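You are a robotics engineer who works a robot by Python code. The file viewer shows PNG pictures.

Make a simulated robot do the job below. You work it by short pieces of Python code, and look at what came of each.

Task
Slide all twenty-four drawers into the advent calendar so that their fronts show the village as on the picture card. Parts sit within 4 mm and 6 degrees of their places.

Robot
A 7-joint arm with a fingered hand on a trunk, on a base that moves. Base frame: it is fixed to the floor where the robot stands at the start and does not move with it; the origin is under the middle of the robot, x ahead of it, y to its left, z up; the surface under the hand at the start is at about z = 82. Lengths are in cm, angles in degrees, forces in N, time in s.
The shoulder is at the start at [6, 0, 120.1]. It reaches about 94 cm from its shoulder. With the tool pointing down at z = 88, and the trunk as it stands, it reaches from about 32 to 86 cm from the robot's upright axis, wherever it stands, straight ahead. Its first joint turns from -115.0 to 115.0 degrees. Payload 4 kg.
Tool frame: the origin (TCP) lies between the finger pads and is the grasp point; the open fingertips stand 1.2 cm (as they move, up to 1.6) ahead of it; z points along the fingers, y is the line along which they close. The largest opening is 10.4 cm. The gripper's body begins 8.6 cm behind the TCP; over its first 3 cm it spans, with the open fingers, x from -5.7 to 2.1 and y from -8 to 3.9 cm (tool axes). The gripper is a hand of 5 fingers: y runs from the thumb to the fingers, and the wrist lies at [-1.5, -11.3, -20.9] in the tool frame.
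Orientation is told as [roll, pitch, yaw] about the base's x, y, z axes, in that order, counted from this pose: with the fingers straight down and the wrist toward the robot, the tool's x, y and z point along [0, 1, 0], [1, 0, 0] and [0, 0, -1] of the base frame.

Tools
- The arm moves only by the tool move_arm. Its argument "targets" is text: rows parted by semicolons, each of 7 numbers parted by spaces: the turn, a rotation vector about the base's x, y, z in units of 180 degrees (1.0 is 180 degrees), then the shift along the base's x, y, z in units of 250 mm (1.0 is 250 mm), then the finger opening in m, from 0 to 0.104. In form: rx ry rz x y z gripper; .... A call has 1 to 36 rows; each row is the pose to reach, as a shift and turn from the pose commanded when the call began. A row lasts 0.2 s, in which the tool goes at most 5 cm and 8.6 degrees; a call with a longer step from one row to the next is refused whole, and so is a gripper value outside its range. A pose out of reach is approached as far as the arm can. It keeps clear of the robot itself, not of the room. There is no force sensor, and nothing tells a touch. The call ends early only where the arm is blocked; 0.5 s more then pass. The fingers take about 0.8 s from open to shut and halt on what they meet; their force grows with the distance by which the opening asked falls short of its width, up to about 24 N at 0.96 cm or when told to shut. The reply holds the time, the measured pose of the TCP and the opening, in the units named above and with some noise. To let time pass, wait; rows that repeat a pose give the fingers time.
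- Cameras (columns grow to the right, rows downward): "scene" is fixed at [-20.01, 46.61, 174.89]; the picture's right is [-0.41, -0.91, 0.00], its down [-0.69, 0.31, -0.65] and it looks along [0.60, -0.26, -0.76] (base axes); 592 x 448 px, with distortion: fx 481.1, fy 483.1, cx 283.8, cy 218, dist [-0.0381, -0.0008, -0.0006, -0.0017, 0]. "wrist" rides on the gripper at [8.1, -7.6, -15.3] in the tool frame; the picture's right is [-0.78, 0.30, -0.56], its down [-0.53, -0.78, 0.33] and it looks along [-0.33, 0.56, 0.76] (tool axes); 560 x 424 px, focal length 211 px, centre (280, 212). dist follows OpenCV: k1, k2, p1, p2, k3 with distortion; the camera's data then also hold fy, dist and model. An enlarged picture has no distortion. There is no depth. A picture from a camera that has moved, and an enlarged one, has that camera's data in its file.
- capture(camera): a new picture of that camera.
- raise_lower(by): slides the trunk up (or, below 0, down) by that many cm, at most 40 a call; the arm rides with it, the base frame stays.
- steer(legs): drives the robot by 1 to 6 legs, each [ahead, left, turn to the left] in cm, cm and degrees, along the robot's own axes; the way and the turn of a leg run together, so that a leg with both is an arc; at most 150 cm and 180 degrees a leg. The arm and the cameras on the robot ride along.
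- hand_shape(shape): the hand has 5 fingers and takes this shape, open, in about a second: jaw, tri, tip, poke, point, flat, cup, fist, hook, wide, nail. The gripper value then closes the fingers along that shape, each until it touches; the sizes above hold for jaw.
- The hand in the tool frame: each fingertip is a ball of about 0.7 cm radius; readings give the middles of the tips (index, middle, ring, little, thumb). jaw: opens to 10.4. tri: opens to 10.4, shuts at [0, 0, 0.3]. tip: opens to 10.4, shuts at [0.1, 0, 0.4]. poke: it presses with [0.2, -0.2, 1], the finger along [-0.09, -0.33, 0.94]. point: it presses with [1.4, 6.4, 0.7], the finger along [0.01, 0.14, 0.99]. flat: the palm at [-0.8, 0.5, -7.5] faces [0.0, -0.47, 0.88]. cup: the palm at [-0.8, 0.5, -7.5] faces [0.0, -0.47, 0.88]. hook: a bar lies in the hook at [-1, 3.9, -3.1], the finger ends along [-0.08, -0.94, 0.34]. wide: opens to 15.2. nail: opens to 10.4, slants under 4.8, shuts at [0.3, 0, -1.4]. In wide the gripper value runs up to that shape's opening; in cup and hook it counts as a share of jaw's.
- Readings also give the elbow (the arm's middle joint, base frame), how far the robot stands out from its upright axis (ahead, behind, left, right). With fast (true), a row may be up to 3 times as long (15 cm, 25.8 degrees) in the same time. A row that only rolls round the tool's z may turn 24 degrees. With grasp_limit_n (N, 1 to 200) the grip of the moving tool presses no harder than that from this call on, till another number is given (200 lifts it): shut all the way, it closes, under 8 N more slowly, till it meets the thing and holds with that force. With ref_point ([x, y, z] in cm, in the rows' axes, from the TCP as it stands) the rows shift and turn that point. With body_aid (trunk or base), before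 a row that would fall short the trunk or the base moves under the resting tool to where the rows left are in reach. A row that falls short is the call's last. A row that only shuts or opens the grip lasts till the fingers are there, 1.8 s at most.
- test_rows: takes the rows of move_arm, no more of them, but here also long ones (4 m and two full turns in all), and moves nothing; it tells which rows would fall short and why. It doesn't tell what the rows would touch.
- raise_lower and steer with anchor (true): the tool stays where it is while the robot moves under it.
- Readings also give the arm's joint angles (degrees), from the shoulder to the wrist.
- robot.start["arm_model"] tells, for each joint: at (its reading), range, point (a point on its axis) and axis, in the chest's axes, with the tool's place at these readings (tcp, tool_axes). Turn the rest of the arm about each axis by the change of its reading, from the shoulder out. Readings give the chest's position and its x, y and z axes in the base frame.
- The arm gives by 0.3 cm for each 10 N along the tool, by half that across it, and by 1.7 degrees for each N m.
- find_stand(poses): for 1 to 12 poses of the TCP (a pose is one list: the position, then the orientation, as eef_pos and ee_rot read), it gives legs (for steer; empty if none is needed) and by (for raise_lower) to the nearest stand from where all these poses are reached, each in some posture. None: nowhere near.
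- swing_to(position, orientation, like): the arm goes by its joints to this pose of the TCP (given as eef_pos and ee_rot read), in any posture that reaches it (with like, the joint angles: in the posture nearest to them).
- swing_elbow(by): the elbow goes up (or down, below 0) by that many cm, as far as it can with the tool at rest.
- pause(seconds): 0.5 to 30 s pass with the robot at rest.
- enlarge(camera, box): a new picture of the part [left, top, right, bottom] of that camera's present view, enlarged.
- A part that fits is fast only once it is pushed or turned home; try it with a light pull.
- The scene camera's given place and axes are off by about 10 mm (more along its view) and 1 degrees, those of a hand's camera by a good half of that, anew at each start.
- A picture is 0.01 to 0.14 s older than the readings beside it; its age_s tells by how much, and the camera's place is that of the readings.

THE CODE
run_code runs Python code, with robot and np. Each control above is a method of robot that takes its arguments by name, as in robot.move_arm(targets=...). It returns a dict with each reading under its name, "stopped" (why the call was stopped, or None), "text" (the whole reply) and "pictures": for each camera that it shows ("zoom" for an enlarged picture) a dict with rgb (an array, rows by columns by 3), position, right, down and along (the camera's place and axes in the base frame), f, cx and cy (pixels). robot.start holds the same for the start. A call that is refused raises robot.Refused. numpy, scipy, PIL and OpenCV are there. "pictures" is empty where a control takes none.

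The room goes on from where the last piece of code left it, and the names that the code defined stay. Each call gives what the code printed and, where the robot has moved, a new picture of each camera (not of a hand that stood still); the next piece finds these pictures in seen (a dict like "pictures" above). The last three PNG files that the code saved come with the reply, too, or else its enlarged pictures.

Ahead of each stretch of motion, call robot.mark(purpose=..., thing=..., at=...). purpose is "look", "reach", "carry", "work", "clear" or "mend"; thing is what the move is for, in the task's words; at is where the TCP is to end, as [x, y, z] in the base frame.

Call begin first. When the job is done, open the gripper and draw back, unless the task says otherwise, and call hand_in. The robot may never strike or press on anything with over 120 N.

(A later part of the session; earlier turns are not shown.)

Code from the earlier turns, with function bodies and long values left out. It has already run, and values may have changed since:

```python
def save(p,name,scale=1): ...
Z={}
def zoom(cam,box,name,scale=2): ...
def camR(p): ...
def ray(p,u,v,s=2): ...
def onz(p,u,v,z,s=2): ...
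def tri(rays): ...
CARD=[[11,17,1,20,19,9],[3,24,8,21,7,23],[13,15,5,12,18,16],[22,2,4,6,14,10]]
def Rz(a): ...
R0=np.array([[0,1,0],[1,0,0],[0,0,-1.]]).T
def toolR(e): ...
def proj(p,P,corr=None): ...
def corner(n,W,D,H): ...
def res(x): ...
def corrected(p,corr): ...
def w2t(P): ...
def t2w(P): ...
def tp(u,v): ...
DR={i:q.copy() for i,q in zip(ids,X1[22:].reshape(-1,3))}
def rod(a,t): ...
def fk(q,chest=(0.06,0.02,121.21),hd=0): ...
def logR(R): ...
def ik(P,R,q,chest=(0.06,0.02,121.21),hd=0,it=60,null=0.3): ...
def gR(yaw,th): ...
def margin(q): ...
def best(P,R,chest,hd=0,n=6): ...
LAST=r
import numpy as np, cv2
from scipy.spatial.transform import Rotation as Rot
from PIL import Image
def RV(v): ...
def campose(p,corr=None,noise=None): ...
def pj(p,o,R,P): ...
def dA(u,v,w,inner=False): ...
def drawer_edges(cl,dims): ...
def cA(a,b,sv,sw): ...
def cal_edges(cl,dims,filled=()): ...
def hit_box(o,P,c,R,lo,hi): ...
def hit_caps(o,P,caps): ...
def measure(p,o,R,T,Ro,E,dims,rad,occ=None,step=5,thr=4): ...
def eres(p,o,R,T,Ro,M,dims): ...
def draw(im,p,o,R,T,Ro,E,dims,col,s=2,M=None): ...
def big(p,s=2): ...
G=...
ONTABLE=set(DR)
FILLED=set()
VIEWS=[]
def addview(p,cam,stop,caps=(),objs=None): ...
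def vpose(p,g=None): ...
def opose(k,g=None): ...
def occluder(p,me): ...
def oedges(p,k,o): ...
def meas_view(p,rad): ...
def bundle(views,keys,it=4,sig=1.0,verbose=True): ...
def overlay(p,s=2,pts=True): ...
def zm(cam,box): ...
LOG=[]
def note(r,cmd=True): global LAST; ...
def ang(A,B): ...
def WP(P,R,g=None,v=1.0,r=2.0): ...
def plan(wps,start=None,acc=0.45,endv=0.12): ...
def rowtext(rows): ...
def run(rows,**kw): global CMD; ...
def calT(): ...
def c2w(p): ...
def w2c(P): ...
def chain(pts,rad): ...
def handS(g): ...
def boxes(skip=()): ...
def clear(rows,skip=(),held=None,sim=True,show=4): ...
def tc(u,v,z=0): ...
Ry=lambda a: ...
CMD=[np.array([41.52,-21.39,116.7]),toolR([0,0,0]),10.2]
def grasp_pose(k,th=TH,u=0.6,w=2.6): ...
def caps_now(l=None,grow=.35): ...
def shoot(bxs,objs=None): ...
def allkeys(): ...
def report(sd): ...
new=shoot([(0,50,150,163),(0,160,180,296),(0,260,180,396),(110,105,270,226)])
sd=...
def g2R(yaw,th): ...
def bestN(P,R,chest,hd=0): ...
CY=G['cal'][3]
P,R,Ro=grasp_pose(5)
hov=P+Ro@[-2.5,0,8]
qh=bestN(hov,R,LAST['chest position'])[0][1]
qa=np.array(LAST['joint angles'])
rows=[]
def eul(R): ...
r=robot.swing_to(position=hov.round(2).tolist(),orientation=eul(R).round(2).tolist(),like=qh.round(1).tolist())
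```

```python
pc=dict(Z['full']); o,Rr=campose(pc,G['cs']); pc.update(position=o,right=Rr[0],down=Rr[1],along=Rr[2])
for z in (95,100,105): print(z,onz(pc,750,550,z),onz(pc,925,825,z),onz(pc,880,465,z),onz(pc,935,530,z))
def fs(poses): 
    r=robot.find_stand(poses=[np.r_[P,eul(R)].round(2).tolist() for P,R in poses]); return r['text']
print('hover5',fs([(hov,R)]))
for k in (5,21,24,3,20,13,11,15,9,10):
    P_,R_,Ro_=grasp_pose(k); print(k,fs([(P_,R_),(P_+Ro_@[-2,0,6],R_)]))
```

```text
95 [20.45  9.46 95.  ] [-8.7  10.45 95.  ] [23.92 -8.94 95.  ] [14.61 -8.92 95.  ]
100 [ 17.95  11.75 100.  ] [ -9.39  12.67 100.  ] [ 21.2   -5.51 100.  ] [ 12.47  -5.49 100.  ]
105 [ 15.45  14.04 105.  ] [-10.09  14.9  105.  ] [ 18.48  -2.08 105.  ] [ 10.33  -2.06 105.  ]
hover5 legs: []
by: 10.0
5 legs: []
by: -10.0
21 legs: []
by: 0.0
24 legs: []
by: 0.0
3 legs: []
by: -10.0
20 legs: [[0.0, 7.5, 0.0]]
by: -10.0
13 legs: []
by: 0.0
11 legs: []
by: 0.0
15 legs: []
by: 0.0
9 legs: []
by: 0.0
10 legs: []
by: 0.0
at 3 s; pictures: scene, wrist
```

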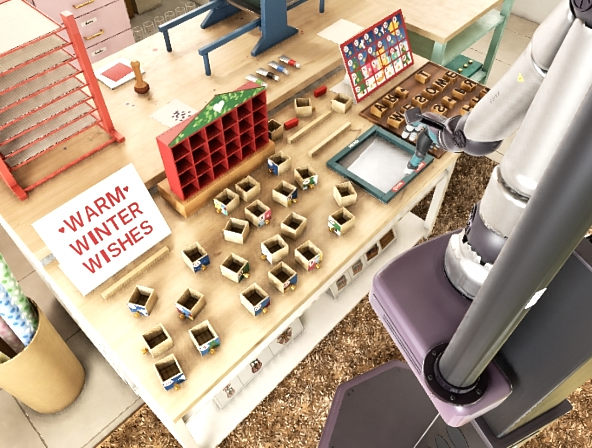

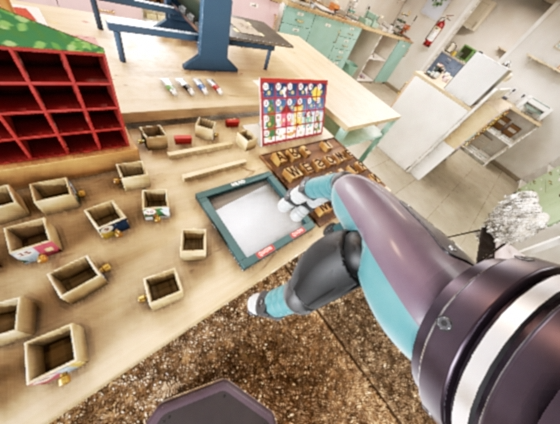

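```python
def relyaw(k): return (G[('d',k)][2]-G['cal'][3]+180)%360-180
def gpose(k,mode=None,th=None,u=None,w=None):
    T,Ro,d=opose(k); mode=mode or (2 if relyaw(k)<-45 else 1)
    if mode==1: return T+Ro@[0.6 if u is None else u,0,2.6 if w is None else w],gR(G[('d',k)][2],th or 42),Ro
    return T+Ro@[0.55 if u is None else u,0,2.5 if w is None else w],g2R(G[('d',k)][2],th or 46),Ro
for k in DR:
    P_,R_,Ro_=gpose(k); o=clear([(P_,R_,6.0),(P_+Ro_@[-.5,0,2],R_,6.0)],skip=(k,),sim=False,show=0)[0]
    print(k,round(relyaw(k)),[(n,round(float(v[0]),1),v[2]) for n,v in o if v[0]<1.3 and n!='table'],[round(float(v[0]),1) for n,v in o if n=='table'])
```

```text
17 -62 [('U1', 1.2, [0, -4, -5])] [0.7]
8 -77 [(3, 0.1, [0, -4, -3])] [0.7]
U1 -99 [(20, -0.2, [0, -4, -2])] [0.7]
3 -12 [] [0.7]
20 -14 [] [0.7]
11 -6 [(13, -0.8, [-3, 2, -4])] [0.7]
13 12 [(21, -1.2, [-4, 2, -5]), ('k14', 0.0, [-1, 5, -1]), (24, 0.4, [-4, -1, -5]), (14, 0.6, [-1, 5, -3])] [0.7]
24 -3 [(21, 0.8, [-1, 5, -1])] [0.7]
21 0 [(5, 0.6, [-1, 5, -1]), (24, 1.2, [0, -4, -2])] [0.7]
5 -6 [(21, 0.9, [0, -4, -2])] [0.7]
14 -102 [(21, 0.0, [0, -4, -2]), ('U2', 1.3, [1, 4, -3])] [0.7]
U2 -153 [(12, -0.3, [1, 4, -3]), ('sign', 1.1, [8, -8, -16]), ('k12', 1.1, [1, 4, -4])] [0.7]
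19 99 [(9, 0.1, [-1, 5, -3]), ('k9', 1.0, [-3, 2, -3])] [0.7]
12 -85 [('plinth', -1.5, [-1, 5, -2]), ('cal', -0.3, [-1, 5, -4]), ('U2', 0.2, [0, -4, -3])] [0.7]
18 89 [('plinth', -1.4, [-1, 5, -3]), ('k1', -0.3, [-4, 2, -4]), (1, -0.1, [-5, 2, -7]), ('cal', 0.1, [-1, 5, -4]), (9, 1.0, [0, -4, -2])] [0.7]
15 0 [(19, -1.6, [-4, 2, -4]), ('U2', -0.2, [0, -4, 0]), (14, 1.1, [-4, -1, -5])] [0.7]
9 8 [(10, 0.0, [1, 4, -1]), ('k10', 0.5, [-1, 5, -2])] [0.7]
1 -95 [('plinth', -1.9, [1, 4, -3]), ('cal', -1.2, [-1, 5, -4])] [0.7]
10 -18 [(9, 0.0, [0, -4, -2]), ('U3', 0.7, [-3, 2, -5])] [0.7]
22 -99 [(19, 0.7, [1, 4, -5])] [0.7]
U3 153 [('frame', 0.6, [0, -4, 0])] [0.7]
U4 -91 [('cal', -4.6, [-2, -3, -12]), ('plinth', -1.0, [0, -4, -4]), ('gable', 0.2, [-1, -10, -19]), ('gable2', 0.2, [-1, -10, -19])] [0.7]
6 51 [('U5', -0.2, [-5, 2, -6]), ('kU5', 0.1, [-4, 2, -5]), ('bar1', 0.6, [-4, 0, -4])] [0.7]
U5 -171 [('bar1', 0.2, [0, -4, 1]), ('card', 0.3, [-1, 5, -1]), ('table2', 1.0, [8, -8, -16]), ('cardfoot', 1.3, [1, 4, 1])] [0.7]
at 3 s; pictures: none, as the robot has not moved
```

```python
K=24; P,R,Ro=gpose(K); hov=P+Ro@[-2.0,0,8]
qh=bestN(hov,R,LAST['chest position'])[0][1]; print(hov,qh)
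qa=np.array(LAST['joint angles']); rows=[fk(qa+(qh-qa)*s)[:2]+(8.4,) for s in np.linspace(0,1,16)]
o=clear(rows,sim=False)
assert o[0][0][1][0]>4
robot.mark(purpose='reach',thing='drawer 24',at=P.round(1).tolist())
r=robot.swing_to(position=hov.round(2).tolist(),orientation=eul(R).round(2).tolist(),like=qh.round(1).tolist())
CMD=[hov.round(2),toolR(eul(R).round(2)),8.4]; note(r); print(r['text']); print(CMD[0],eul(R))
new=shoot([(0,0,187,141),(0,130,187,271),(150,60,337,201),(150,190,337,331),(0,260,187,401)])
LOG[-1]['cam']=campose(new[0])
for rad in (12,6,3,2):
    for p in new: meas_view(p,rad)
    sd=bundle(VIEWS,allkeys(),it=3)
report(sd)
Image.fromarray(overlay(new[3])).save('o1.png')
```

```text
[28.82 30.62 92.12] [-61.78  59.15  22.35 110.22 105.33 -75.12  48.12]
16 rows; gaps [(5, 4.9, 11, [1, 5, 1]), (21, 5.0, 13, [-1, 5, 1]), (24, 5.1, 13, [0, -5, 1]), ('k21', 6.1, 14, [-1, 5, 1])] margin 999 err 0 None
t: 7.6
eef_pos: [28.77, 30.76, 92.12]
ee_rot: [42.0, 0.0, -71.7]
gripper_width: 8.4
shape: tri
fingertips: [[0.79, 4.78, 0.4], [-0.91, 4.85, 0.4], [-2.51, -0.63, -5.6], [-3.63, -0.77, -6.13], [0.0, -4.82, 0.32]]
joint angles: [-62.2, 59.3, 22.9, 111.2, 105.3, -75.2, 49.5]
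elbow: [20.02, 26.47, 137.69]
trunk travel left (down, up): [-78.1, 20.9]
robot x, y, heading: [0.32, 0.03, 0.1]
stands out: [32.4, 27.6, 43.0, 27.6]
chest position: [0.02, 0.2, 121.24]
chest axes: [[1.0, 0.0, -0.0006], [0.0, 1.0, -0.0022], [0.0006, 0.0022, 1.0]]
[28.82 30.62 92.12] [ 42.     0.   -71.79]
n 14264 med 0.287 in1 0.84
n 14258 med 0.276 in1 0.87
n 14204 med 0.272 in1 0.9
n 14182 med 0.273 in1 0.9
cs [0.148, -0.545, -0.68, -1.01, -0.737, 0.871] [0.154, 0.151, 0.562, 0.028, 0.054, 0.065]
cw [0.049, 0.162, 0.11, -0.143, 0.297, -0.511] [0.112, 0.139, 0.523, 0.037, 0.049, 0.079]
zt [81.382] [0.488]
dd [4.371, 4.783, 3.727, 0.283] [0.015, 0.016, 0.017, 0.003]
cal [69.563, 24.287, 86.539, 21.607] [0.248, 0.175, 0.481, 0.093]
cd [4.928, 4.323, 0.425, 0.378] [0.016, 0.014, 0.008, 0.008]
('n', 1) [-0.014, -0.008, -0.014, 0.001, -0.056, 0.002] [0.027, 0.027, 0.024, 0.033, 0.034, 0.033]
('n', 0) [0.024, 0.008, -0.013, 0.03, 0.035, 0.005] [0.027, 0.027, 0.025, 0.034, 0.036, 0.035]
('n', 2) [-0.016, 0.0, 0.015, -0.035, 0.015, 0.008] [0.025, 0.028, 0.023, 0.033, 0.034, 0.034]
('n', 3) [0.006, 0.0, 0.012, 0.001, 0.011, -0.023] [0.029, 0.03, 0.024, 0.038, 0.038, 0.035]
at 8 s; pictures: scene, wrist, o1.png
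```

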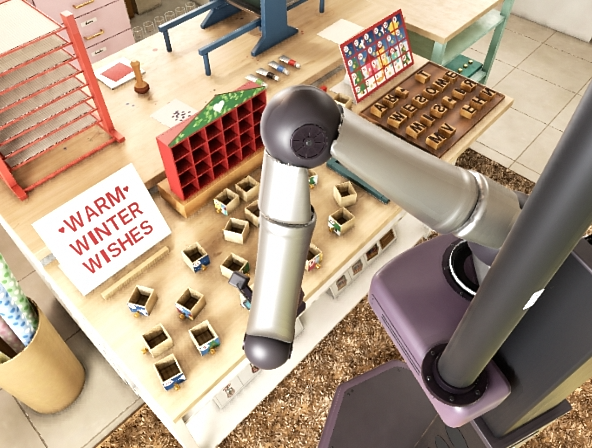

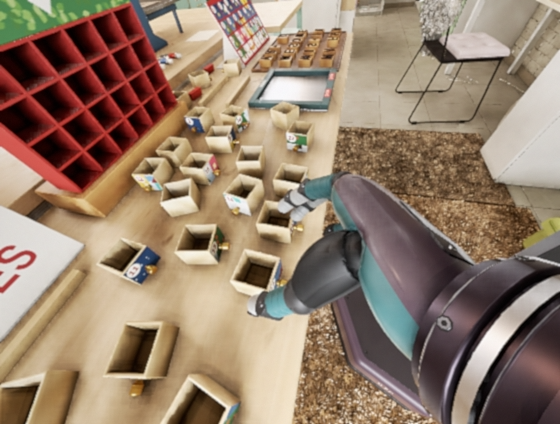

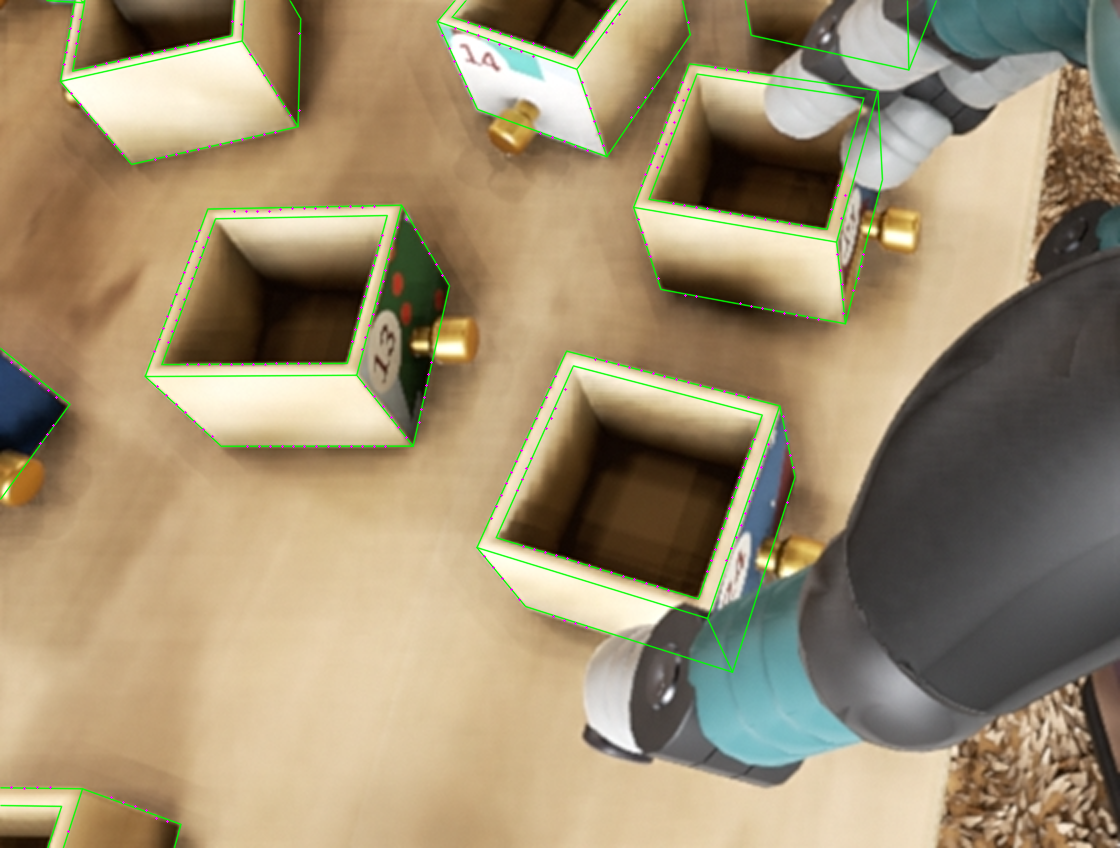

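```python
for l in LOG:
    if l['cam'] is not None: print(((l['cam'][0]-l['P'])@l['R']).round(2),((l['cam'][0]-l['cmd'][0])@l['cmd'][1]).round(2),(l['P']-l['cmd'][0]).round(2),np.degrees(logR(l['R']@l['cmd'][1].T)).round(2),(l['cam'][1]@l['R']).round(4).ravel().tolist())
l=LOG[-1]
print((l['cam'][1]@l['cmd'][1]).round(4).ravel().tolist())
ims=[]
for b in [(235,275,328,345),(260,170,353,240)]:
    p=zm('wrist',b); p.update(cam='wrist',stop=len(LOG)); im=big(p); o,Rr=vpose(p)
    uv,zz=pj(p,o,Rr,l['ft']@l['cmd'][1].T+l['cmd'][0])
    for a,z in zip(uv,zz): cv2.circle(im,tuple((a*2+.5).round().astype(int).tolist()),int(2*p['f']*.7/z),(255,0,0),1,cv2.LINE_AA); cv2.drawMarker(im,tuple((a*2+.5).round().astype(int).tolist()),(255,0,0))
    ims.append(im[100:750,:700]); Z['tip%d'%len(ims)]=p
Image.fromarray(np.hstack(ims)).save('o1.png')
```

```text
[  8.26  -7.66 -15.22] [  8.25  -7.8  -15.24] [-0.05  0.14  0.  ] [-0.    0.    0.09] [-0.7745, 0.2976, -0.5582, -0.536, -0.7774, 0.3293, -0.3359, 0.5542, 0.7616]
[-0.7742, 0.2991, -0.5579, -0.5369, -0.7771, 0.3285, -0.3353, 0.5538, 0.7622]
at 8 s; pictures: o1.png
```

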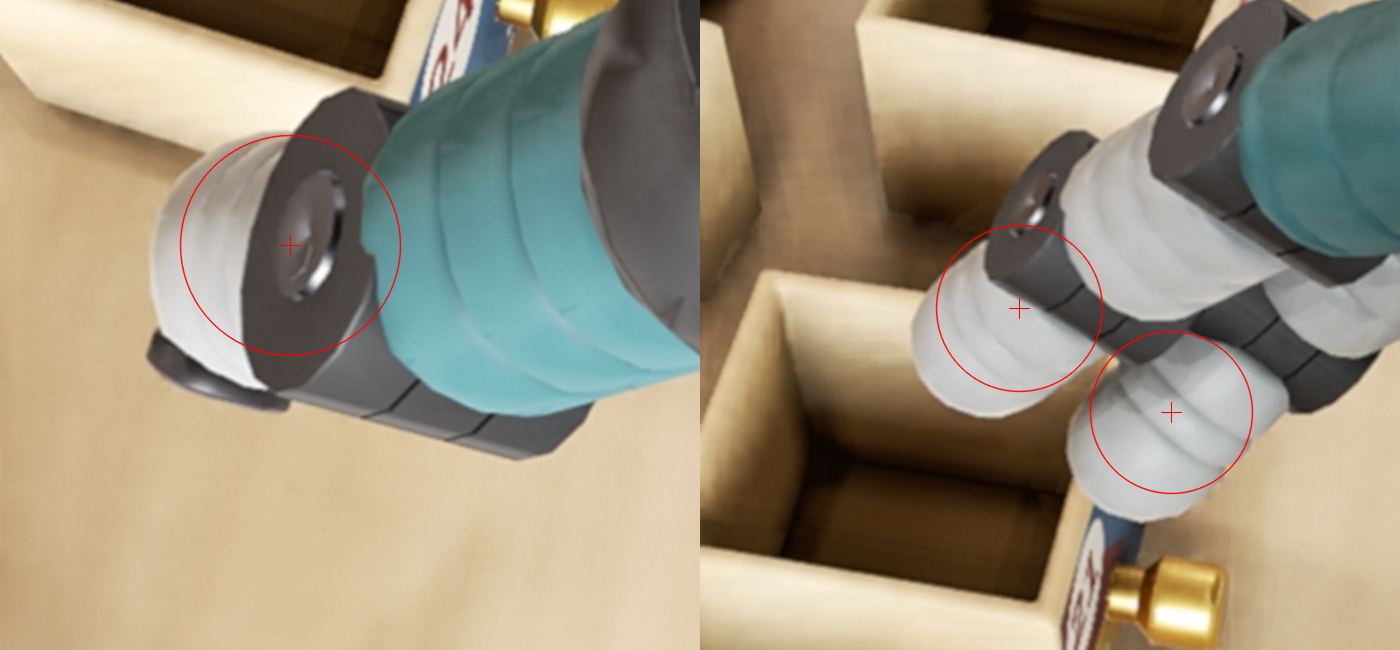

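```python
def go(rows,skip=(),held=None,mingap=0.25,**kw):
    o,q,mm,worst=clear(rows,skip,held)
    assert o[0][1][0]>mingap,'gap too small'
    t=robot.test_rows(targets=rowtext(rows if len(rows)<=36 else rows[1::2]))['text']
    assert t.startswith('every row'),t
    return run(rows,**kw)
P,R,Ro=gpose(24,w=2.8)
rows=plan([WP(P+Ro@[-.8,0,3.5],R,6.0,v=.6),WP(P,R,6.0,v=.35)])
robot.mark(purpose='reach',thing='drawer 24',at=P.round(1).tolist())
r=go(rows,grasp_limit_n=4); print(r['text'])
def state():
    l=LOG[-1]; print('err',(l['P']-l['cmd'][0]).round(2),np.degrees(logR(l['R']@l['cmd'][1].T)).round(2),'cam',((l['cam'][0]-l['cmd'][0])@l['cmd'][1]).round(2),'g',l['g'],'q',l['q'].round().astype(int).tolist(),'ft',l['ft'][[0,1,4]].tolist())
state()
new=shoot([(0,0,187,141),(0,130,187,271),(130,40,317,181),(200,190,340,296),(0,260,187,401)])
for rad in (6,3,2):
    for p in new: meas_view(p,rad)
    sd=bundle(VIEWS,allkeys(),it=2)
report(sd)
Image.fromarray(overlay(new[3])).save('o1.png')
```

```text
5 rows; gaps [(24, 0.8, 4, [0, -4, 1]), (21, 0.8, 4, [-1, 5, -1]), ('table', 0.9, 4, [-1, 4, 1]), ('k24', 1.1, 4, [-3, 0, -3])] margin 40 err 0.0 [-62, 72, 19, 101, 99, -73, 51]
t: 10.1
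eef_pos: [30.75, 31.34, 84.33]
ee_rot: [41.7, 0.1, -71.6]
gripper_width: 6.07
shape: tri
fingertips: [[0.94, 3.64, 0.41], [-0.92, 3.61, 0.45], [-2.45, -0.66, -5.52], [-3.67, -0.86, -6.19], [0.03, -3.86, 0.24]]
joint angles: [-62.8, 71.8, 18.7, 102.7, 99.6, -71.9, 52.5]
elbow: [21.39, 29.92, 130.83]
joints allow a turn about the tool's z of: [100.0, -120.0]
trunk travel left (down, up): [-78.1, 20.9]
robot x, y, heading: [0.32, 0.03, 0.1]
stands out: [33.9, 27.6, 43.5, 27.6]
chest position: [0.03, 0.21, 121.24]
chest axes: [[1.0, 0.0, -0.0006], [0.0, 1.0, -0.0023], [0.0006, 0.0023, 1.0]]
Traceback (most recent call last):
  File "code21", line 14, in <module>
    state()
    ~~~~~^^
  File "code21", line 13, in state
    l=LOG[-1]; print('err',(l['P']-l['cmd'][0]).round(2),np.degrees(logR(l['R']@l['cmd'][1].T)).round(2),'cam',((l['cam'][0]-l['cmd'][0])@l['cmd'][1]).round(2),'g',l['g'],'q',l['q'].round().astype(int).tolist(),'ft',l['ft'][[0,1,4]].tolist())
                                                                                                                 ~~~~~~~~^^^
TypeError: 'NoneType' object is not subscriptable
at 10 s; pictures: scene, wrist
```

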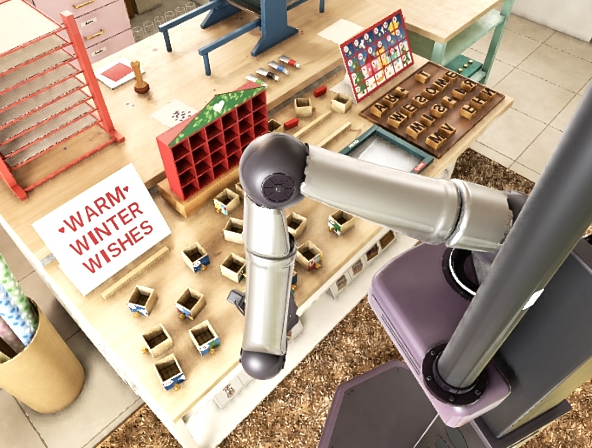

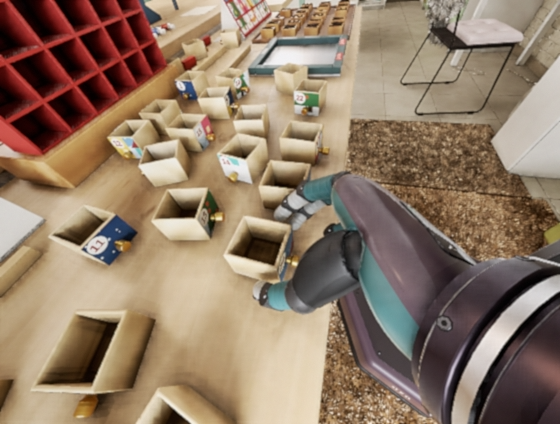

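```python
def shoot(bxs,objs=None):
    out=[addview(zm('wrist',b),'wrist',len(LOG),caps_now(),objs) for b in bxs]; LOG[-1]['cam']=campose(out[0]); return out
new=shoot([(0,0,187,141),(0,130,187,271),(130,40,317,181),(200,190,340,296),(0,260,187,401)])
state()
for rad in (6,3,2):
    for p in new: meas_view(p,rad)
    sd=bundle(VIEWS,allkeys(),it=2)
report(sd)
Image.fromarray(overlay(new[3])).save('o1.png')
T,Ro,d=opose(24); l=LOG[-1]; print((l['ft']@l['cmd'][1].T+l['cmd'][0]-T)@Ro)
```

```text
err [ 0.07 -0.    0.15] [0.   0.32 0.21] cam [  8.23  -7.65 -15.33] g 6.07 q [-63, 72, 19, 103, 100, -72, 52] ft [[0.94, 3.64, 0.41], [-0.92, 3.61, 0.45], [0.03, -3.86, 0.24]]
n 16697 med 0.286 in1 0.88
n 16695 med 0.281 in1 0.9
n 16665 med 0.281 in1 0.9
cs [0.126, -0.465, -0.741, -0.995, -0.721, 0.909] [0.145, 0.133, 0.55, 0.026, 0.049, 0.058]
cw [0.048, 0.217, 0.136, -0.167, 0.333, -0.478] [0.108, 0.124, 0.522, 0.029, 0.044, 0.07]
zt [81.272] [0.472]
dd [4.375, 4.789, 3.733, 0.283] [0.012, 0.013, 0.015, 0.003]
cal [69.616, 24.263, 86.434, 21.564] [0.243, 0.173, 0.467, 0.084]
cd [4.935, 4.329, 0.433, 0.381] [0.014, 0.012, 0.008, 0.007]
('n', 1) [-0.015, -0.007, -0.015, 0.0, -0.067, 0.0] [0.026, 0.027, 0.024, 0.032, 0.034, 0.032]
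('n', 0) [0.022, 0.009, -0.015, 0.029, 0.027, 0.003] [0.027, 0.027, 0.025, 0.033, 0.036, 0.035]
('n', 2) [-0.012, -0.005, 0.023, -0.019, 0.016, 0.01] [0.024, 0.028, 0.021, 0.032, 0.031, 0.032]
('n', 3) [0.003, 0.005, 0.026, 0.023, 0.002, -0.025] [0.022, 0.022, 0.021, 0.031, 0.033, 0.03]
('n', 4) [0.002, -0.002, -0.019, -0.036, 0.026, 0.005] [0.022, 0.024, 0.021, 0.032, 0.032, 0.029]
[[ 1.58 -3.66  3.23]
 [ 0.22 -3.63  1.96]
 [-4.92  0.63  5.37]
 [-6.27  0.83  5.05]
 [ 0.78  3.84  2.75]]
at 10 s; pictures: o1.png
```

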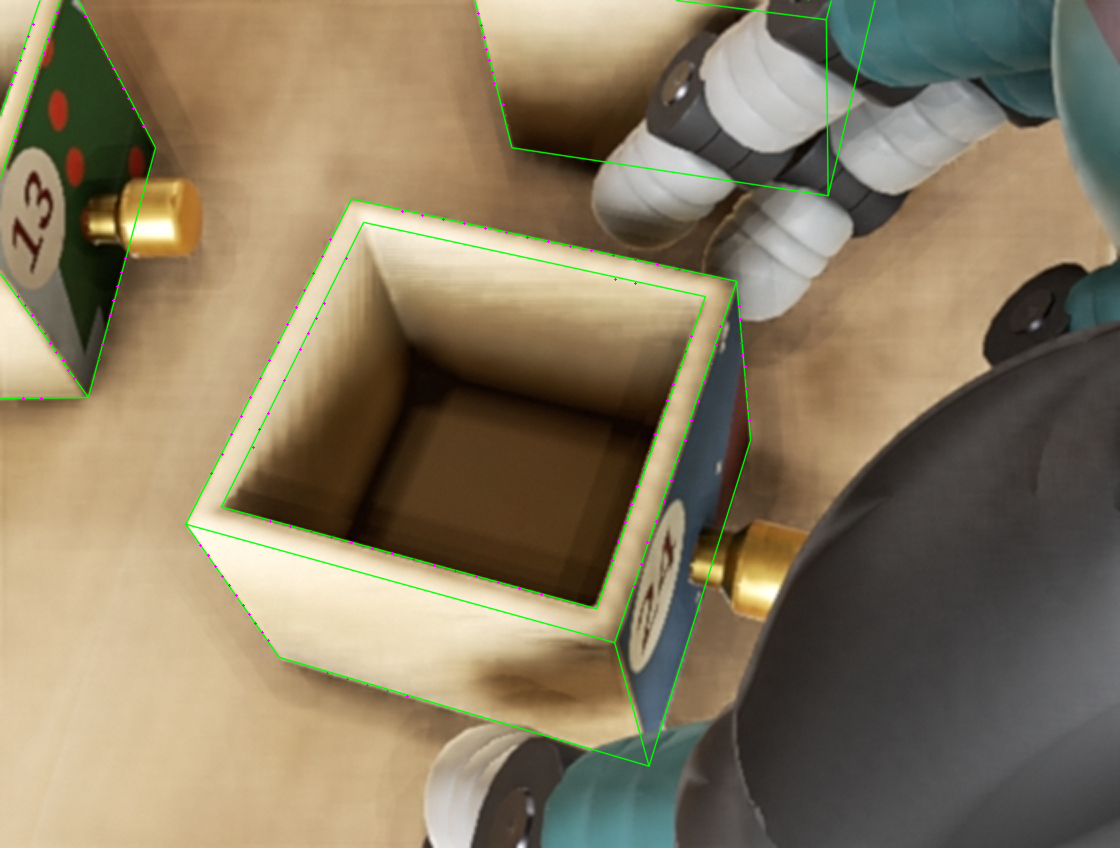

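```python
def handS(g):
    h=g/2+.7; k=1-g/10.2; z=.42; S=[]
    S+=chain([(1.4,2.7,-8),(1.2,3.2+.2*g,-4.0),(1.0,h+.3+.9*k,z-2.1),(.9,h,z)],[1.1,1.1,.95,.72])
    S+=chain([(-.8,2.9,-8),(-.8,3.6+.28*g,-4.2),(-.9,h+.7+.9*k,z-2.1),(-.9,h,z)],[1.1,1.1,.95,.72])
    S+=chain([(-2.9,2.6,-8),(-2.8,2.3,-3.5),(-2.6,-.2,-3.5),(-2.5,-.7,-5.5)],[1.1,1.1,.95,.72])
    S+=chain([(-4.7,1.9,-8.6),(-4.4,1.9,-4.3),(-4,-.4,-4.1),(-3.6,-.85,-6.1)],[1.1,1.1,.95,.72])
    S+=chain([(.6,-3.8,-10.5),(.4,-3.4-.16*g,-6.5),(.2,-h-1.6*k*k-.3*k,z-2.6),(0,-h,z-.1)],[1.7,1.5,1.05,.75])
    for x in (.6,-1.7,-4): S+=chain([(x,2,-9),(x*.7-.5,-4.5,-13.5)],[1.7,2.2])
    S+=chain([(-1.5,-7,-15),(-1.5,-11.3,-20.7)],[4.2,5.6])
    S.append(np.array([8.4,-8.2,-16.1,2.6])); S+=chain([(8.4,-8.2,-16.1),(3,-10,-18.5)],[1.5,1.5])
    return np.array(S)
P,R,Ro=gpose(24,u=.9,w=2.45)
rows=[((P+CMD[0])/2,R,5.6),(P,R,5.2),(P,R,0.0)]
r=run(rows,grasp_limit_n=4); print(r['text'])
GRASP_T=opose(24); ONTABLE.discard(24)
lib3=r'''
def fit_pose(views,T,Ro,dims,edgef,rads=(8,4,2,2),prior=None,occ=None,verbose=False):
    T=T.copy();Ro=Ro.copy();T0,Ro0=T.copy(),Ro.copy(); prior=np.array([1,1,1,10,10,10.]) if prior is None else np.array(prior,float)
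    for rad in rads:
        Ms=[]
        for p in views:
            o,R=vpose(p); M=measure(p,o,R,T,Ro,edgef(p,(o-T)@Ro),dims,rad,occ(p,T,Ro) if occ else None)
            if M is not None: Ms.append((p,o,R,M))
        def rs(x):
            T1=T+Ro@x[:3]; R1=Ro@RV(x[3:]); return [eres(p,o,R,T1,R1,M,dims) for p,o,R,M in Ms],np.r_[(T1-T0)@Ro0,np.degrees(logR(Ro0.T@R1))]/prior
        x=np.zeros(6); w0=np.concatenate([M['w'] for *_,M in Ms])
        for it in range(8):
            a,b=rs(x); r0=np.r_[np.concatenate(a),b]; J=[]
            for j in range(6):
                y=x.copy(); y[j]+=1e-4; a,b=rs(y); J.append((np.r_[np.concatenate(a),b]-r0)/1e-4)
            J=np.array(J).T; c=max(.7,rad/2*0.7**it); w=np.r_[w0**2/(1+(r0[:-6]/c)**2)/2,np.ones(6)]; Hm=J.T@(J*w[:,None]); x-=np.linalg.solve(Hm,J.T@(w*r0))
        T=T+Ro@x[:3]; Ro=Ro@RV(x[3:])
    r=r0[:-6]; return T,Ro,dict(n=len(r),inl=float((np.abs(r)<1).mean().round(2)),med=float(np.median(np.abs(r)).round(2)),sd=np.sqrt(np.diag(np.linalg.inv(Hm))).round(3),Ms=Ms)
def occ_held(p,T,Ro):
    return lambda o,P: hit_caps(o,P,p['caps'])|hit_box(o,P,T,Ro,np.array([-1.7,-.6,1.2]),np.array([-.05,.6,2.4]))
def fit_drawer(views,T,Ro,**kw): return fit_pose(views,T,Ro,G['dd'],lambda p,cl:drawer_edges(cl,G['dd']),occ=occ_held,**kw)
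def pic(box,cam='wrist'):
    p=zm(cam,box); p.update(cam=cam,stop=len(LOG),caps=caps_now(grow=.1),table=set(ONTABLE),filled=set(FILLED),objs=[])
    if cam=='wrist': LOG[-1]['cam']=campose(p)
    return p
def box_of(P,cam='wrist',pad=8):
    l=LOG[-1]
    if cam=='wrist':
        Rc=CAMR@l['R'].T; oc=l['P']+l['R']@CAMT; Q=(P-oc)@Rc.T; Q=Q[Q[:,2]>2]; uv=Q[:,:2]/Q[:,2:]*211+[280,212]; Wd,Hd=560,424
    else:
        o,Rc=campose(Z['full'],G['cs']); Q=(P-o)@Rc.T; uv=Q[:,:2]/Q[:,2:]*481+[283.8,218]; Wd,Hd=592,448
    a=np.clip(uv.min(0)-pad,0,[Wd-20,Hd-20]); b=np.clip(uv.max(0)+pad,a+20,[Wd,Hd]); c=(a+b)/2
    w=max(b[0]-a[0],(b[1]-a[1])*Wd/Hd,Wd/6); h=w*Hd/Wd; c=np.clip(c,[w/2,h/2],[Wd-w/2,Hd-h/2])
    return [c[0]-w/2,c[1]-h/2,c[0]+w/2,c[1]+h/2]
def dcorners(T,Ro):
    d=G['dd']; return np.array([[u,v,w] for u in (0,d[1]) for v in (-d[0]/2,d[0]/2) for w in (0,d[2])])@Ro.T+T
def dshow(p,T,Ro,info=None,im=None,s=2):
    im=big(p,s) if im is None else im; o,R=vpose(p); M=None
    if info: M=([m for q,_,_,m in info['Ms'] if q is p] or [None])[0]
    draw(im,p,o,R,T,Ro,drawer_edges((o-T)@Ro,G['dd']),G['dd'],(0,255,0),s,M); return im
def rel(T,Ro,T0,R0_): return np.r_[(T-T0)@R0_,np.degrees(logR(R0_.T@Ro))]
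'''
open('lib3.py','w').write(lib3); exec(lib3)
CAMT=np.array([8.25,-7.7,-15.22]); CAMR=np.array([[-0.7752,0.296,-0.558],[-0.5355,-0.7767,0.332],[-0.335,0.556,0.7606]])
T0,Ro0,_=GRASP_T
p=pic(box_of(dcorners(T0,Ro0))); state()
T,Ro,info=fit_drawer([p],T0,Ro0,rads=(14,8,4,2,2)); print(rel(T,Ro,T0,Ro0),{k:v for k,v in info.items() if k!='Ms'})
Image.fromarray(dshow(p,T,Ro,info)).save('o1.png')
l=LOG[-1]; print((l['ft']@l['cmd'][1].T+l['cmd'][0]-T)@Ro)
```

```text
t: 12.3
eef_pos: [30.91, 31.51, 83.69]
ee_rot: [41.7, 0.1, -71.6]
gripper_width: 4.02
shape: tri
fingertips: [[0.89, 2.65, 0.44], [-0.9, 2.75, 0.34], [-2.52, -0.66, -6.06], [-3.6, -0.81, -6.64], [0.0, -2.78, 0.28]]
joint angles: [-62.8, 72.7, 18.4, 101.7, 99.3, -71.7, 52.3]
elbow: [21.57, 29.62, 130.34]
joints allow a turn about the tool's z of: [100.0, -120.0]
trunk travel left (down, up): [-78.1, 20.9]
robot x, y, heading: [0.32, 0.03, 0.1]
stands out: [33.9, 27.6, 43.6, 27.6]
chest position: [0.03, 0.21, 121.24]
chest axes: [[1.0, 0.0, -0.0007], [0.0, 1.0, -0.0023], [0.0007, 0.0023, 1.0]]
err [-0.05  0.06 -0.03] [0.   0.32 0.3 ] cam [  8.19  -7.7  -15.2 ] g 4.02 q [-63, 73, 18, 102, 99, -72, 52] ft [[0.89, 2.65, 0.44], [-0.9, 2.75, 0.34], [0.0, -2.78, 0.28]]
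[ 0.02 -0.15  0.02 -0.15  0.73  1.5 ] {'n': 110, 'inl': 0.88, 'med': 0.3, 'sd': array([0.03, 0.03, 0.05, 0.21, 0.38, 0.22])}
[[ 1.74 -2.56  2.71]
 [ 0.35 -2.62  1.57]
 [-5.09  0.93  5.19]
 [-6.27  1.11  4.88]
 [ 1.12  2.89  2.24]]
at 12 s; pictures: scene, wrist, o1.png
```

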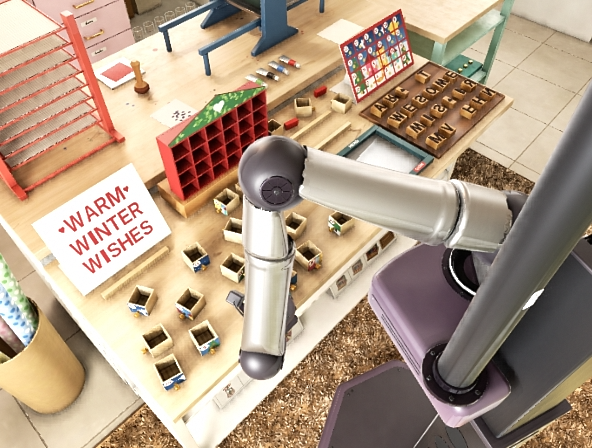

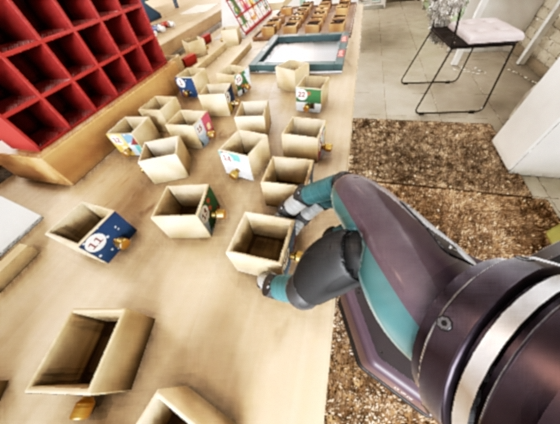

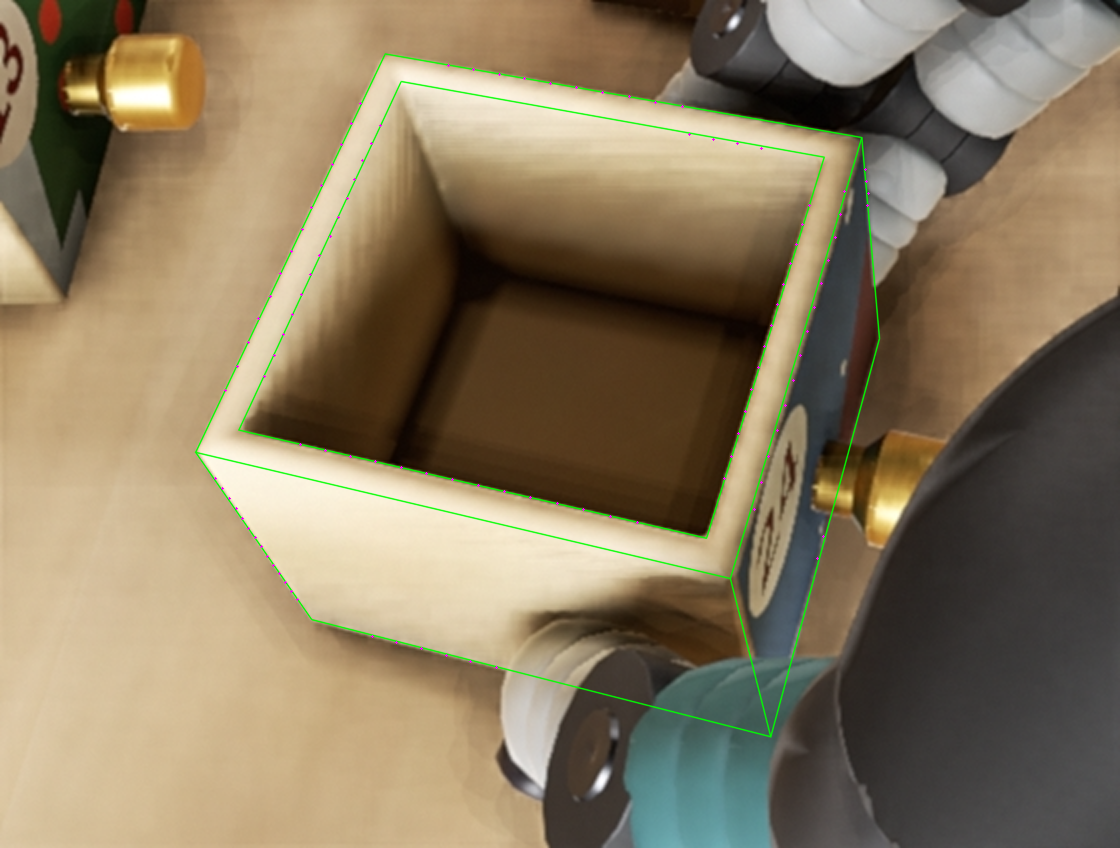

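```python
lib4=r'''
CELL={n:(r,c) for r,row in enumerate(CARD) for c,n in enumerate(row)}
def toolnow():
    oc,Rc=LOG[-1]['cam']; Rt=Rc.T@CAMR; U,_,Vt=np.linalg.svd(Rt); Rt=U@Vt; return oc-Rt@CAMT,Rt
def set_held(T,Ro):
    global HELD
    P,R=toolnow(); HELD=((T-P)@R,R.T@Ro)
def cellpose(n,depth,cal=None,dv=0,dw=0):
    """pose of the drawer when its back is `depth` inside the cell"""
    T,R=cal or calT(); rr,cc=CELL[n]; cd=G['cd']; d=G['dd']
    return T+R@[depth-d[1],(2.5-cc)*cd[0]+dv,(3.5-rr)*cd[1]-d[2]/2+dw],R
def tool_for(T,Ro,H=None):
    H=H or HELD; R=Ro@H[1].T; return T-R@H[0],R
def heldnow():
    P,R=toolnow(); return P+R@HELD[0],R@HELD[1]
def cal_pts(n,dr=1.5,dc=1.5):
    T,R=calT(); rr,cc=CELL[n]; cd=G['cd']
    return np.array([T+R@[0,np.clip(2.5-cc+a,-3,3)*cd[0],np.clip(3.5-rr+b,0,4)*cd[1]] for a in (-dc,dc) for b in (-dr,dr)])
def fit_cal(views,rads=(5,3,2),prior=(.15,.15,.15,.15,.15,.2)):
    T,R=calT(); return fit_pose(views,T,R,G['cd'],lambda p,cl:cal_edges(cl,G['cd'],p['filled']),rads=rads,prior=prior,occ=lambda p,T,Ro:occluder(p,'cal'))
def short(i): return 'n %d inl %.2f med %.2f sd %s'%(i['n'],i['inl'],i['med'],i['sd'].round(2).tolist())
def survey(n,rads=(14,8,4,2,2),show=True):
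    """drawer in hand against its cell, from the hand camera"""
    global CAL,DNOW,SV
    l=LOG[-1]; p=pic(box_of(dcorners(l['P']+l['R']@HELD[0],l['R']@HELD[1]),pad=10)); T0,Ro0=heldnow()
    T,Ro,info=fit_drawer([p],T0,Ro0,rads=rads); print('slip',rel(T,Ro,T0,Ro0),short(info))
    qs=[pic(box_of(cal_pts(n,1.5,1.5),pad=2)),pic(box_of(cal_pts(n,4,6),pad=2))]; d=G['dd']
    for q in qs: q['boxes']=[(T,Ro,np.array([-1.7,-d[0]/2-.1,-.1]),np.array([d[1]+.1,d[0]/2+.1,d[2]+.1]))]; q['objs']=['cal']
    Tc,Rc,ic=fit_cal(qs); print('cal',rel(Tc,Rc,*calT()),short(ic))
    CAL=(Tc,Rc); DNOW=(T,Ro); set_held(T,Ro); SV=(p,qs,info,ic)
    Tt,Rt=cellpose(n,0,CAL); bk=np.array([d[1],0,d[2]/2]); e=np.r_[(T+Ro@bk-Tt-Rt@bk)@Rt,np.degrees(logR(Rt.T@Ro))]
    print('back centre against cell (u,v,w,roll,pitch,yaw)',e)
    if show:
        a=dshow(p,T,Ro,info,s=1); q=qs[0]; b=big(q,1); o,R=vpose(q); draw(b,q,o,R,Tc,Rc,cal_edges((o-Tc)@Rc,G['cd']),G['cd'],(0,255,0),1,ic['Ms'][0][3])
        Image.fromarray(np.hstack([a,b])).save('o1.png')
    return e,info,ic
'''
open('lib4.py','w').write(lib4); exec(lib4)
set_held(T,Ro); print(HELD[0],HELD[1])
N=24; Pt,Rt=tool_for(*cellpose(N,-1.2)); U=calT()[1][:,0]
rows=plan([WP(CMD[0]+[0,0,6.5],CMD[1],0,v=.7,r=3),WP(Pt-4*U,Rt,0,r=4),WP(Pt,Rt,0,v=.4)])
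o=clear(rows[2:],held=HELD); 
robot.mark(purpose='carry',thing='drawer 24',at=tool_for(*cellpose(N,1.85))[0].round(1).tolist())
r=go(rows,held=HELD,mingap=-.1); print(r['text'])
e,info,ic=survey(N); state()
```

```text
[-2.22  0.19  1.18] [[ 0.74 -0.02  0.68]
 [-0.02 -1.   -0.  ]
 [ 0.68 -0.01 -0.74]]
9 rows; gaps [('cal', 1.2, 8, [1, 0, 4]), (13, 4.0, 0, [1, 0, 4]), (21, 4.4, 0, [0, 2, 3]), ('gable', 4.5, 8, [4, 0, 2])] margin 43 err 0.0 [-34, 59, 12, 82, 93, -58, 8]
11 rows; gaps [('cal', 1.2, 10, [1, 0, 4]), (21, 1.6, 0, [-1, 4, -2]), ('table', 1.7, 0, [1, -2, 4]), ('k13', 3.0, 0, [1, 2, 4])] margin 41 err 0.0 [-34, 59, 13, 82, 93, -58, 8]
t: 15.1
eef_pos: [62.0, 29.41, 97.7]
ee_rot: [42.5, 0.0, -69.8]
gripper_width: 3.92
shape: tri
fingertips: [[0.86, 2.68, 0.49], [-0.9, 2.75, 0.34], [-2.54, -0.56, -6.19], [-3.67, -0.67, -6.75], [0.04, -2.77, 0.34]]
joint angles: [-35.1, 58.4, 11.1, 84.3, 93.2, -57.3, 9.6]
elbow: [30.46, 17.0, 138.56]
joints allow a turn about the tool's z of: [240.0, -360.0]
trunk travel left (down, up): [-78.1, 20.9]
robot x, y, heading: [0.32, 0.03, 0.1]
stands out: [64.9, 27.6, 41.0, 27.6]
chest position: [0.13, 0.26, 121.2]
chest axes: [[1.0, 0.0, -0.0016], [0.0, 1.0, -0.0019], [0.0016, 0.0019, 1.0]]
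slip [ 0.02  0.05 -0.01 -0.51 -0.17 -1.24] n 94 inl 0.86 med 0.17 sd [0.03, 0.02, 0.04, 0.22, 0.34, 0.21]
cal [-0.12  0.02  0.13 -0.03  0.06 -0.12] n 960 inl 0.90 med 0.27 sd [0.01, 0.02, 0.02, 0.06, 0.06, 0.04]
back centre against cell (u,v,w,roll,pitch,yaw) [-1.16 -0.01 -0.14 -0.8  -0.12 -1.32]
err [-0.05  0.01 -0.06] [-0.27  0.06 -0.15] cam [  8.21  -7.87 -15.19] g 3.92 q [-35, 58, 11, 84, 93, -57, 10] ft [[0.86, 2.68, 0.49], [-0.9, 2.75, 0.34], [0.04, -2.77, 0.34]]
at 15 s; pictures: scene, wrist, o1.png
```

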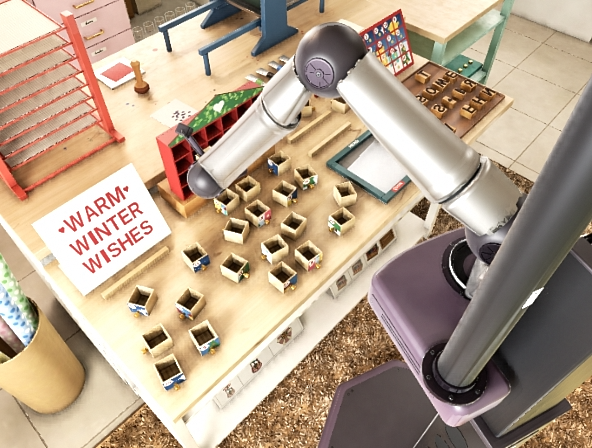

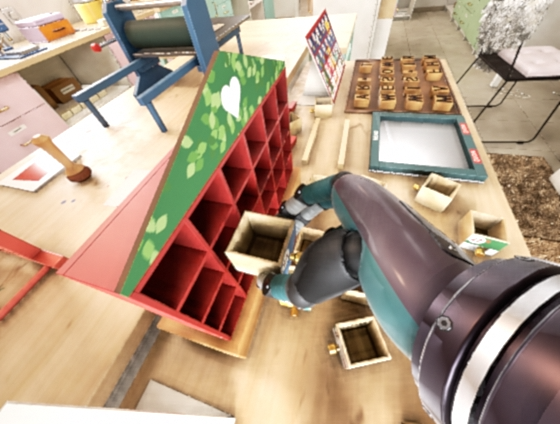

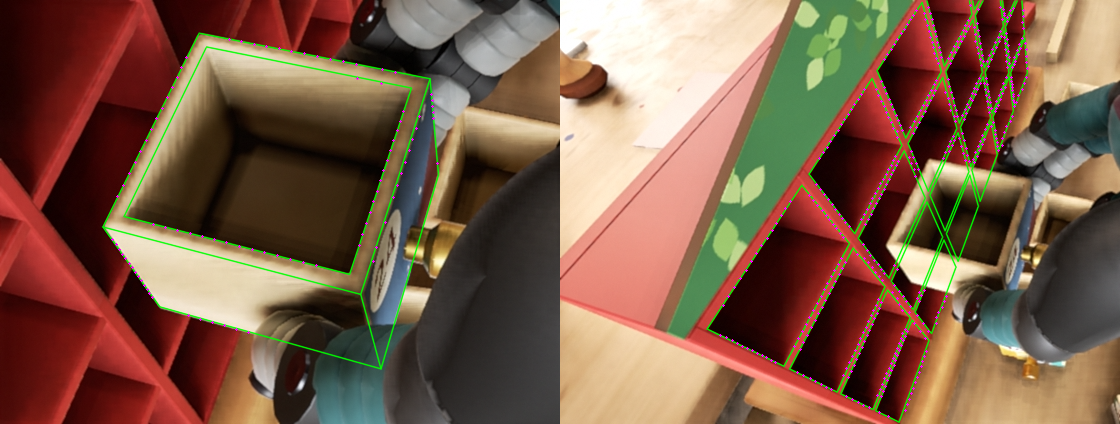

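```python
def keep(ps,objs=None):
    for q in ps:
        q['objs']=objs or (['cal']+list(ONTABLE)); VIEWS.append(q); G.setdefault(('n',q['stop']),np.zeros(6))
qs=SV[1]+[pic((300,140,560,400))]; qs[-1]['boxes']=qs[0]['boxes']; keep(qs)
for rad in (5,3,2):
    for p in qs: meas_view(p,rad)
    sd=bundle(VIEWS,allkeys(),it=2)
for p in VIEWS: meas_view(p,2)
sd=bundle(VIEWS,allkeys(),it=2)
report(sd)
e,info,ic=survey(N,show=False)
Image.fromarray(dshow(SV[0],*DNOW,info)).save('o1.png'); Image.fromarray(overlay(qs[0])).save('o2.png')
```

```text
n 18002 med 0.293 in1 0.89
n 17998 med 0.286 in1 0.89
n 17981 med 0.285 in1 0.9
n 17967 med 0.289 in1 0.9
cs [0.165, -0.507, -0.664, -1.001, -0.736, 0.899] [0.122, 0.109, 0.494, 0.026, 0.037, 0.041]
cw [0.058, 0.184, 0.152, -0.168, 0.293, -0.501] [0.069, 0.083, 0.515, 0.027, 0.036, 0.051]
zt [81.333] [0.453]
dd [4.37, 4.784, 3.729, 0.283] [0.007, 0.007, 0.012, 0.003]
cal [69.574, 24.255, 86.496, 21.569] [0.237, 0.17, 0.45, 0.061]
cd [4.93, 4.325, 0.431, 0.383] [0.007, 0.006, 0.007, 0.007]
('n', 1) [-0.015, -0.008, -0.019, 0.01, -0.058, 0.001] [0.026, 0.026, 0.023, 0.031, 0.033, 0.031]
('n', 0) [0.023, 0.008, -0.017, 0.038, 0.033, 0.005] [0.027, 0.027, 0.025, 0.032, 0.035, 0.034]
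('n', 2) [-0.011, -0.002, 0.011, -0.022, 0.022, 0.014] [0.022, 0.024, 0.02, 0.029, 0.03, 0.029]
('n', 3) [0.009, -0.005, 0.011, 0.027, 0.015, -0.006] [0.022, 0.021, 0.019, 0.029, 0.031, 0.028]
('n', 4) [0.004, -0.018, -0.041, -0.033, 0.042, 0.022] [0.021, 0.022, 0.017, 0.029, 0.031, 0.028]
('n', 6) [-0.01, 0.025, 0.056, -0.023, -0.05, -0.044] [0.028, 0.026, 0.023, 0.041, 0.042, 0.037]
slip [ 0.04 -0.02 -0.03  0.01 -0.01  0.12] n 92 inl 0.85 med 0.20 sd [0.03, 0.03, 0.04, 0.23, 0.38, 0.22]
cal [-0.03  0.    0.04 -0.03  0.03 -0.02] n 956 inl 0.90 med 0.27 sd [0.01, 0.02, 0.02, 0.06, 0.06, 0.04]
back centre against cell (u,v,w,roll,pitch,yaw) [-1.16 -0.01 -0.13 -0.8  -0.11 -1.3 ]
at 15 s; pictures: o1.png, o2.png
```

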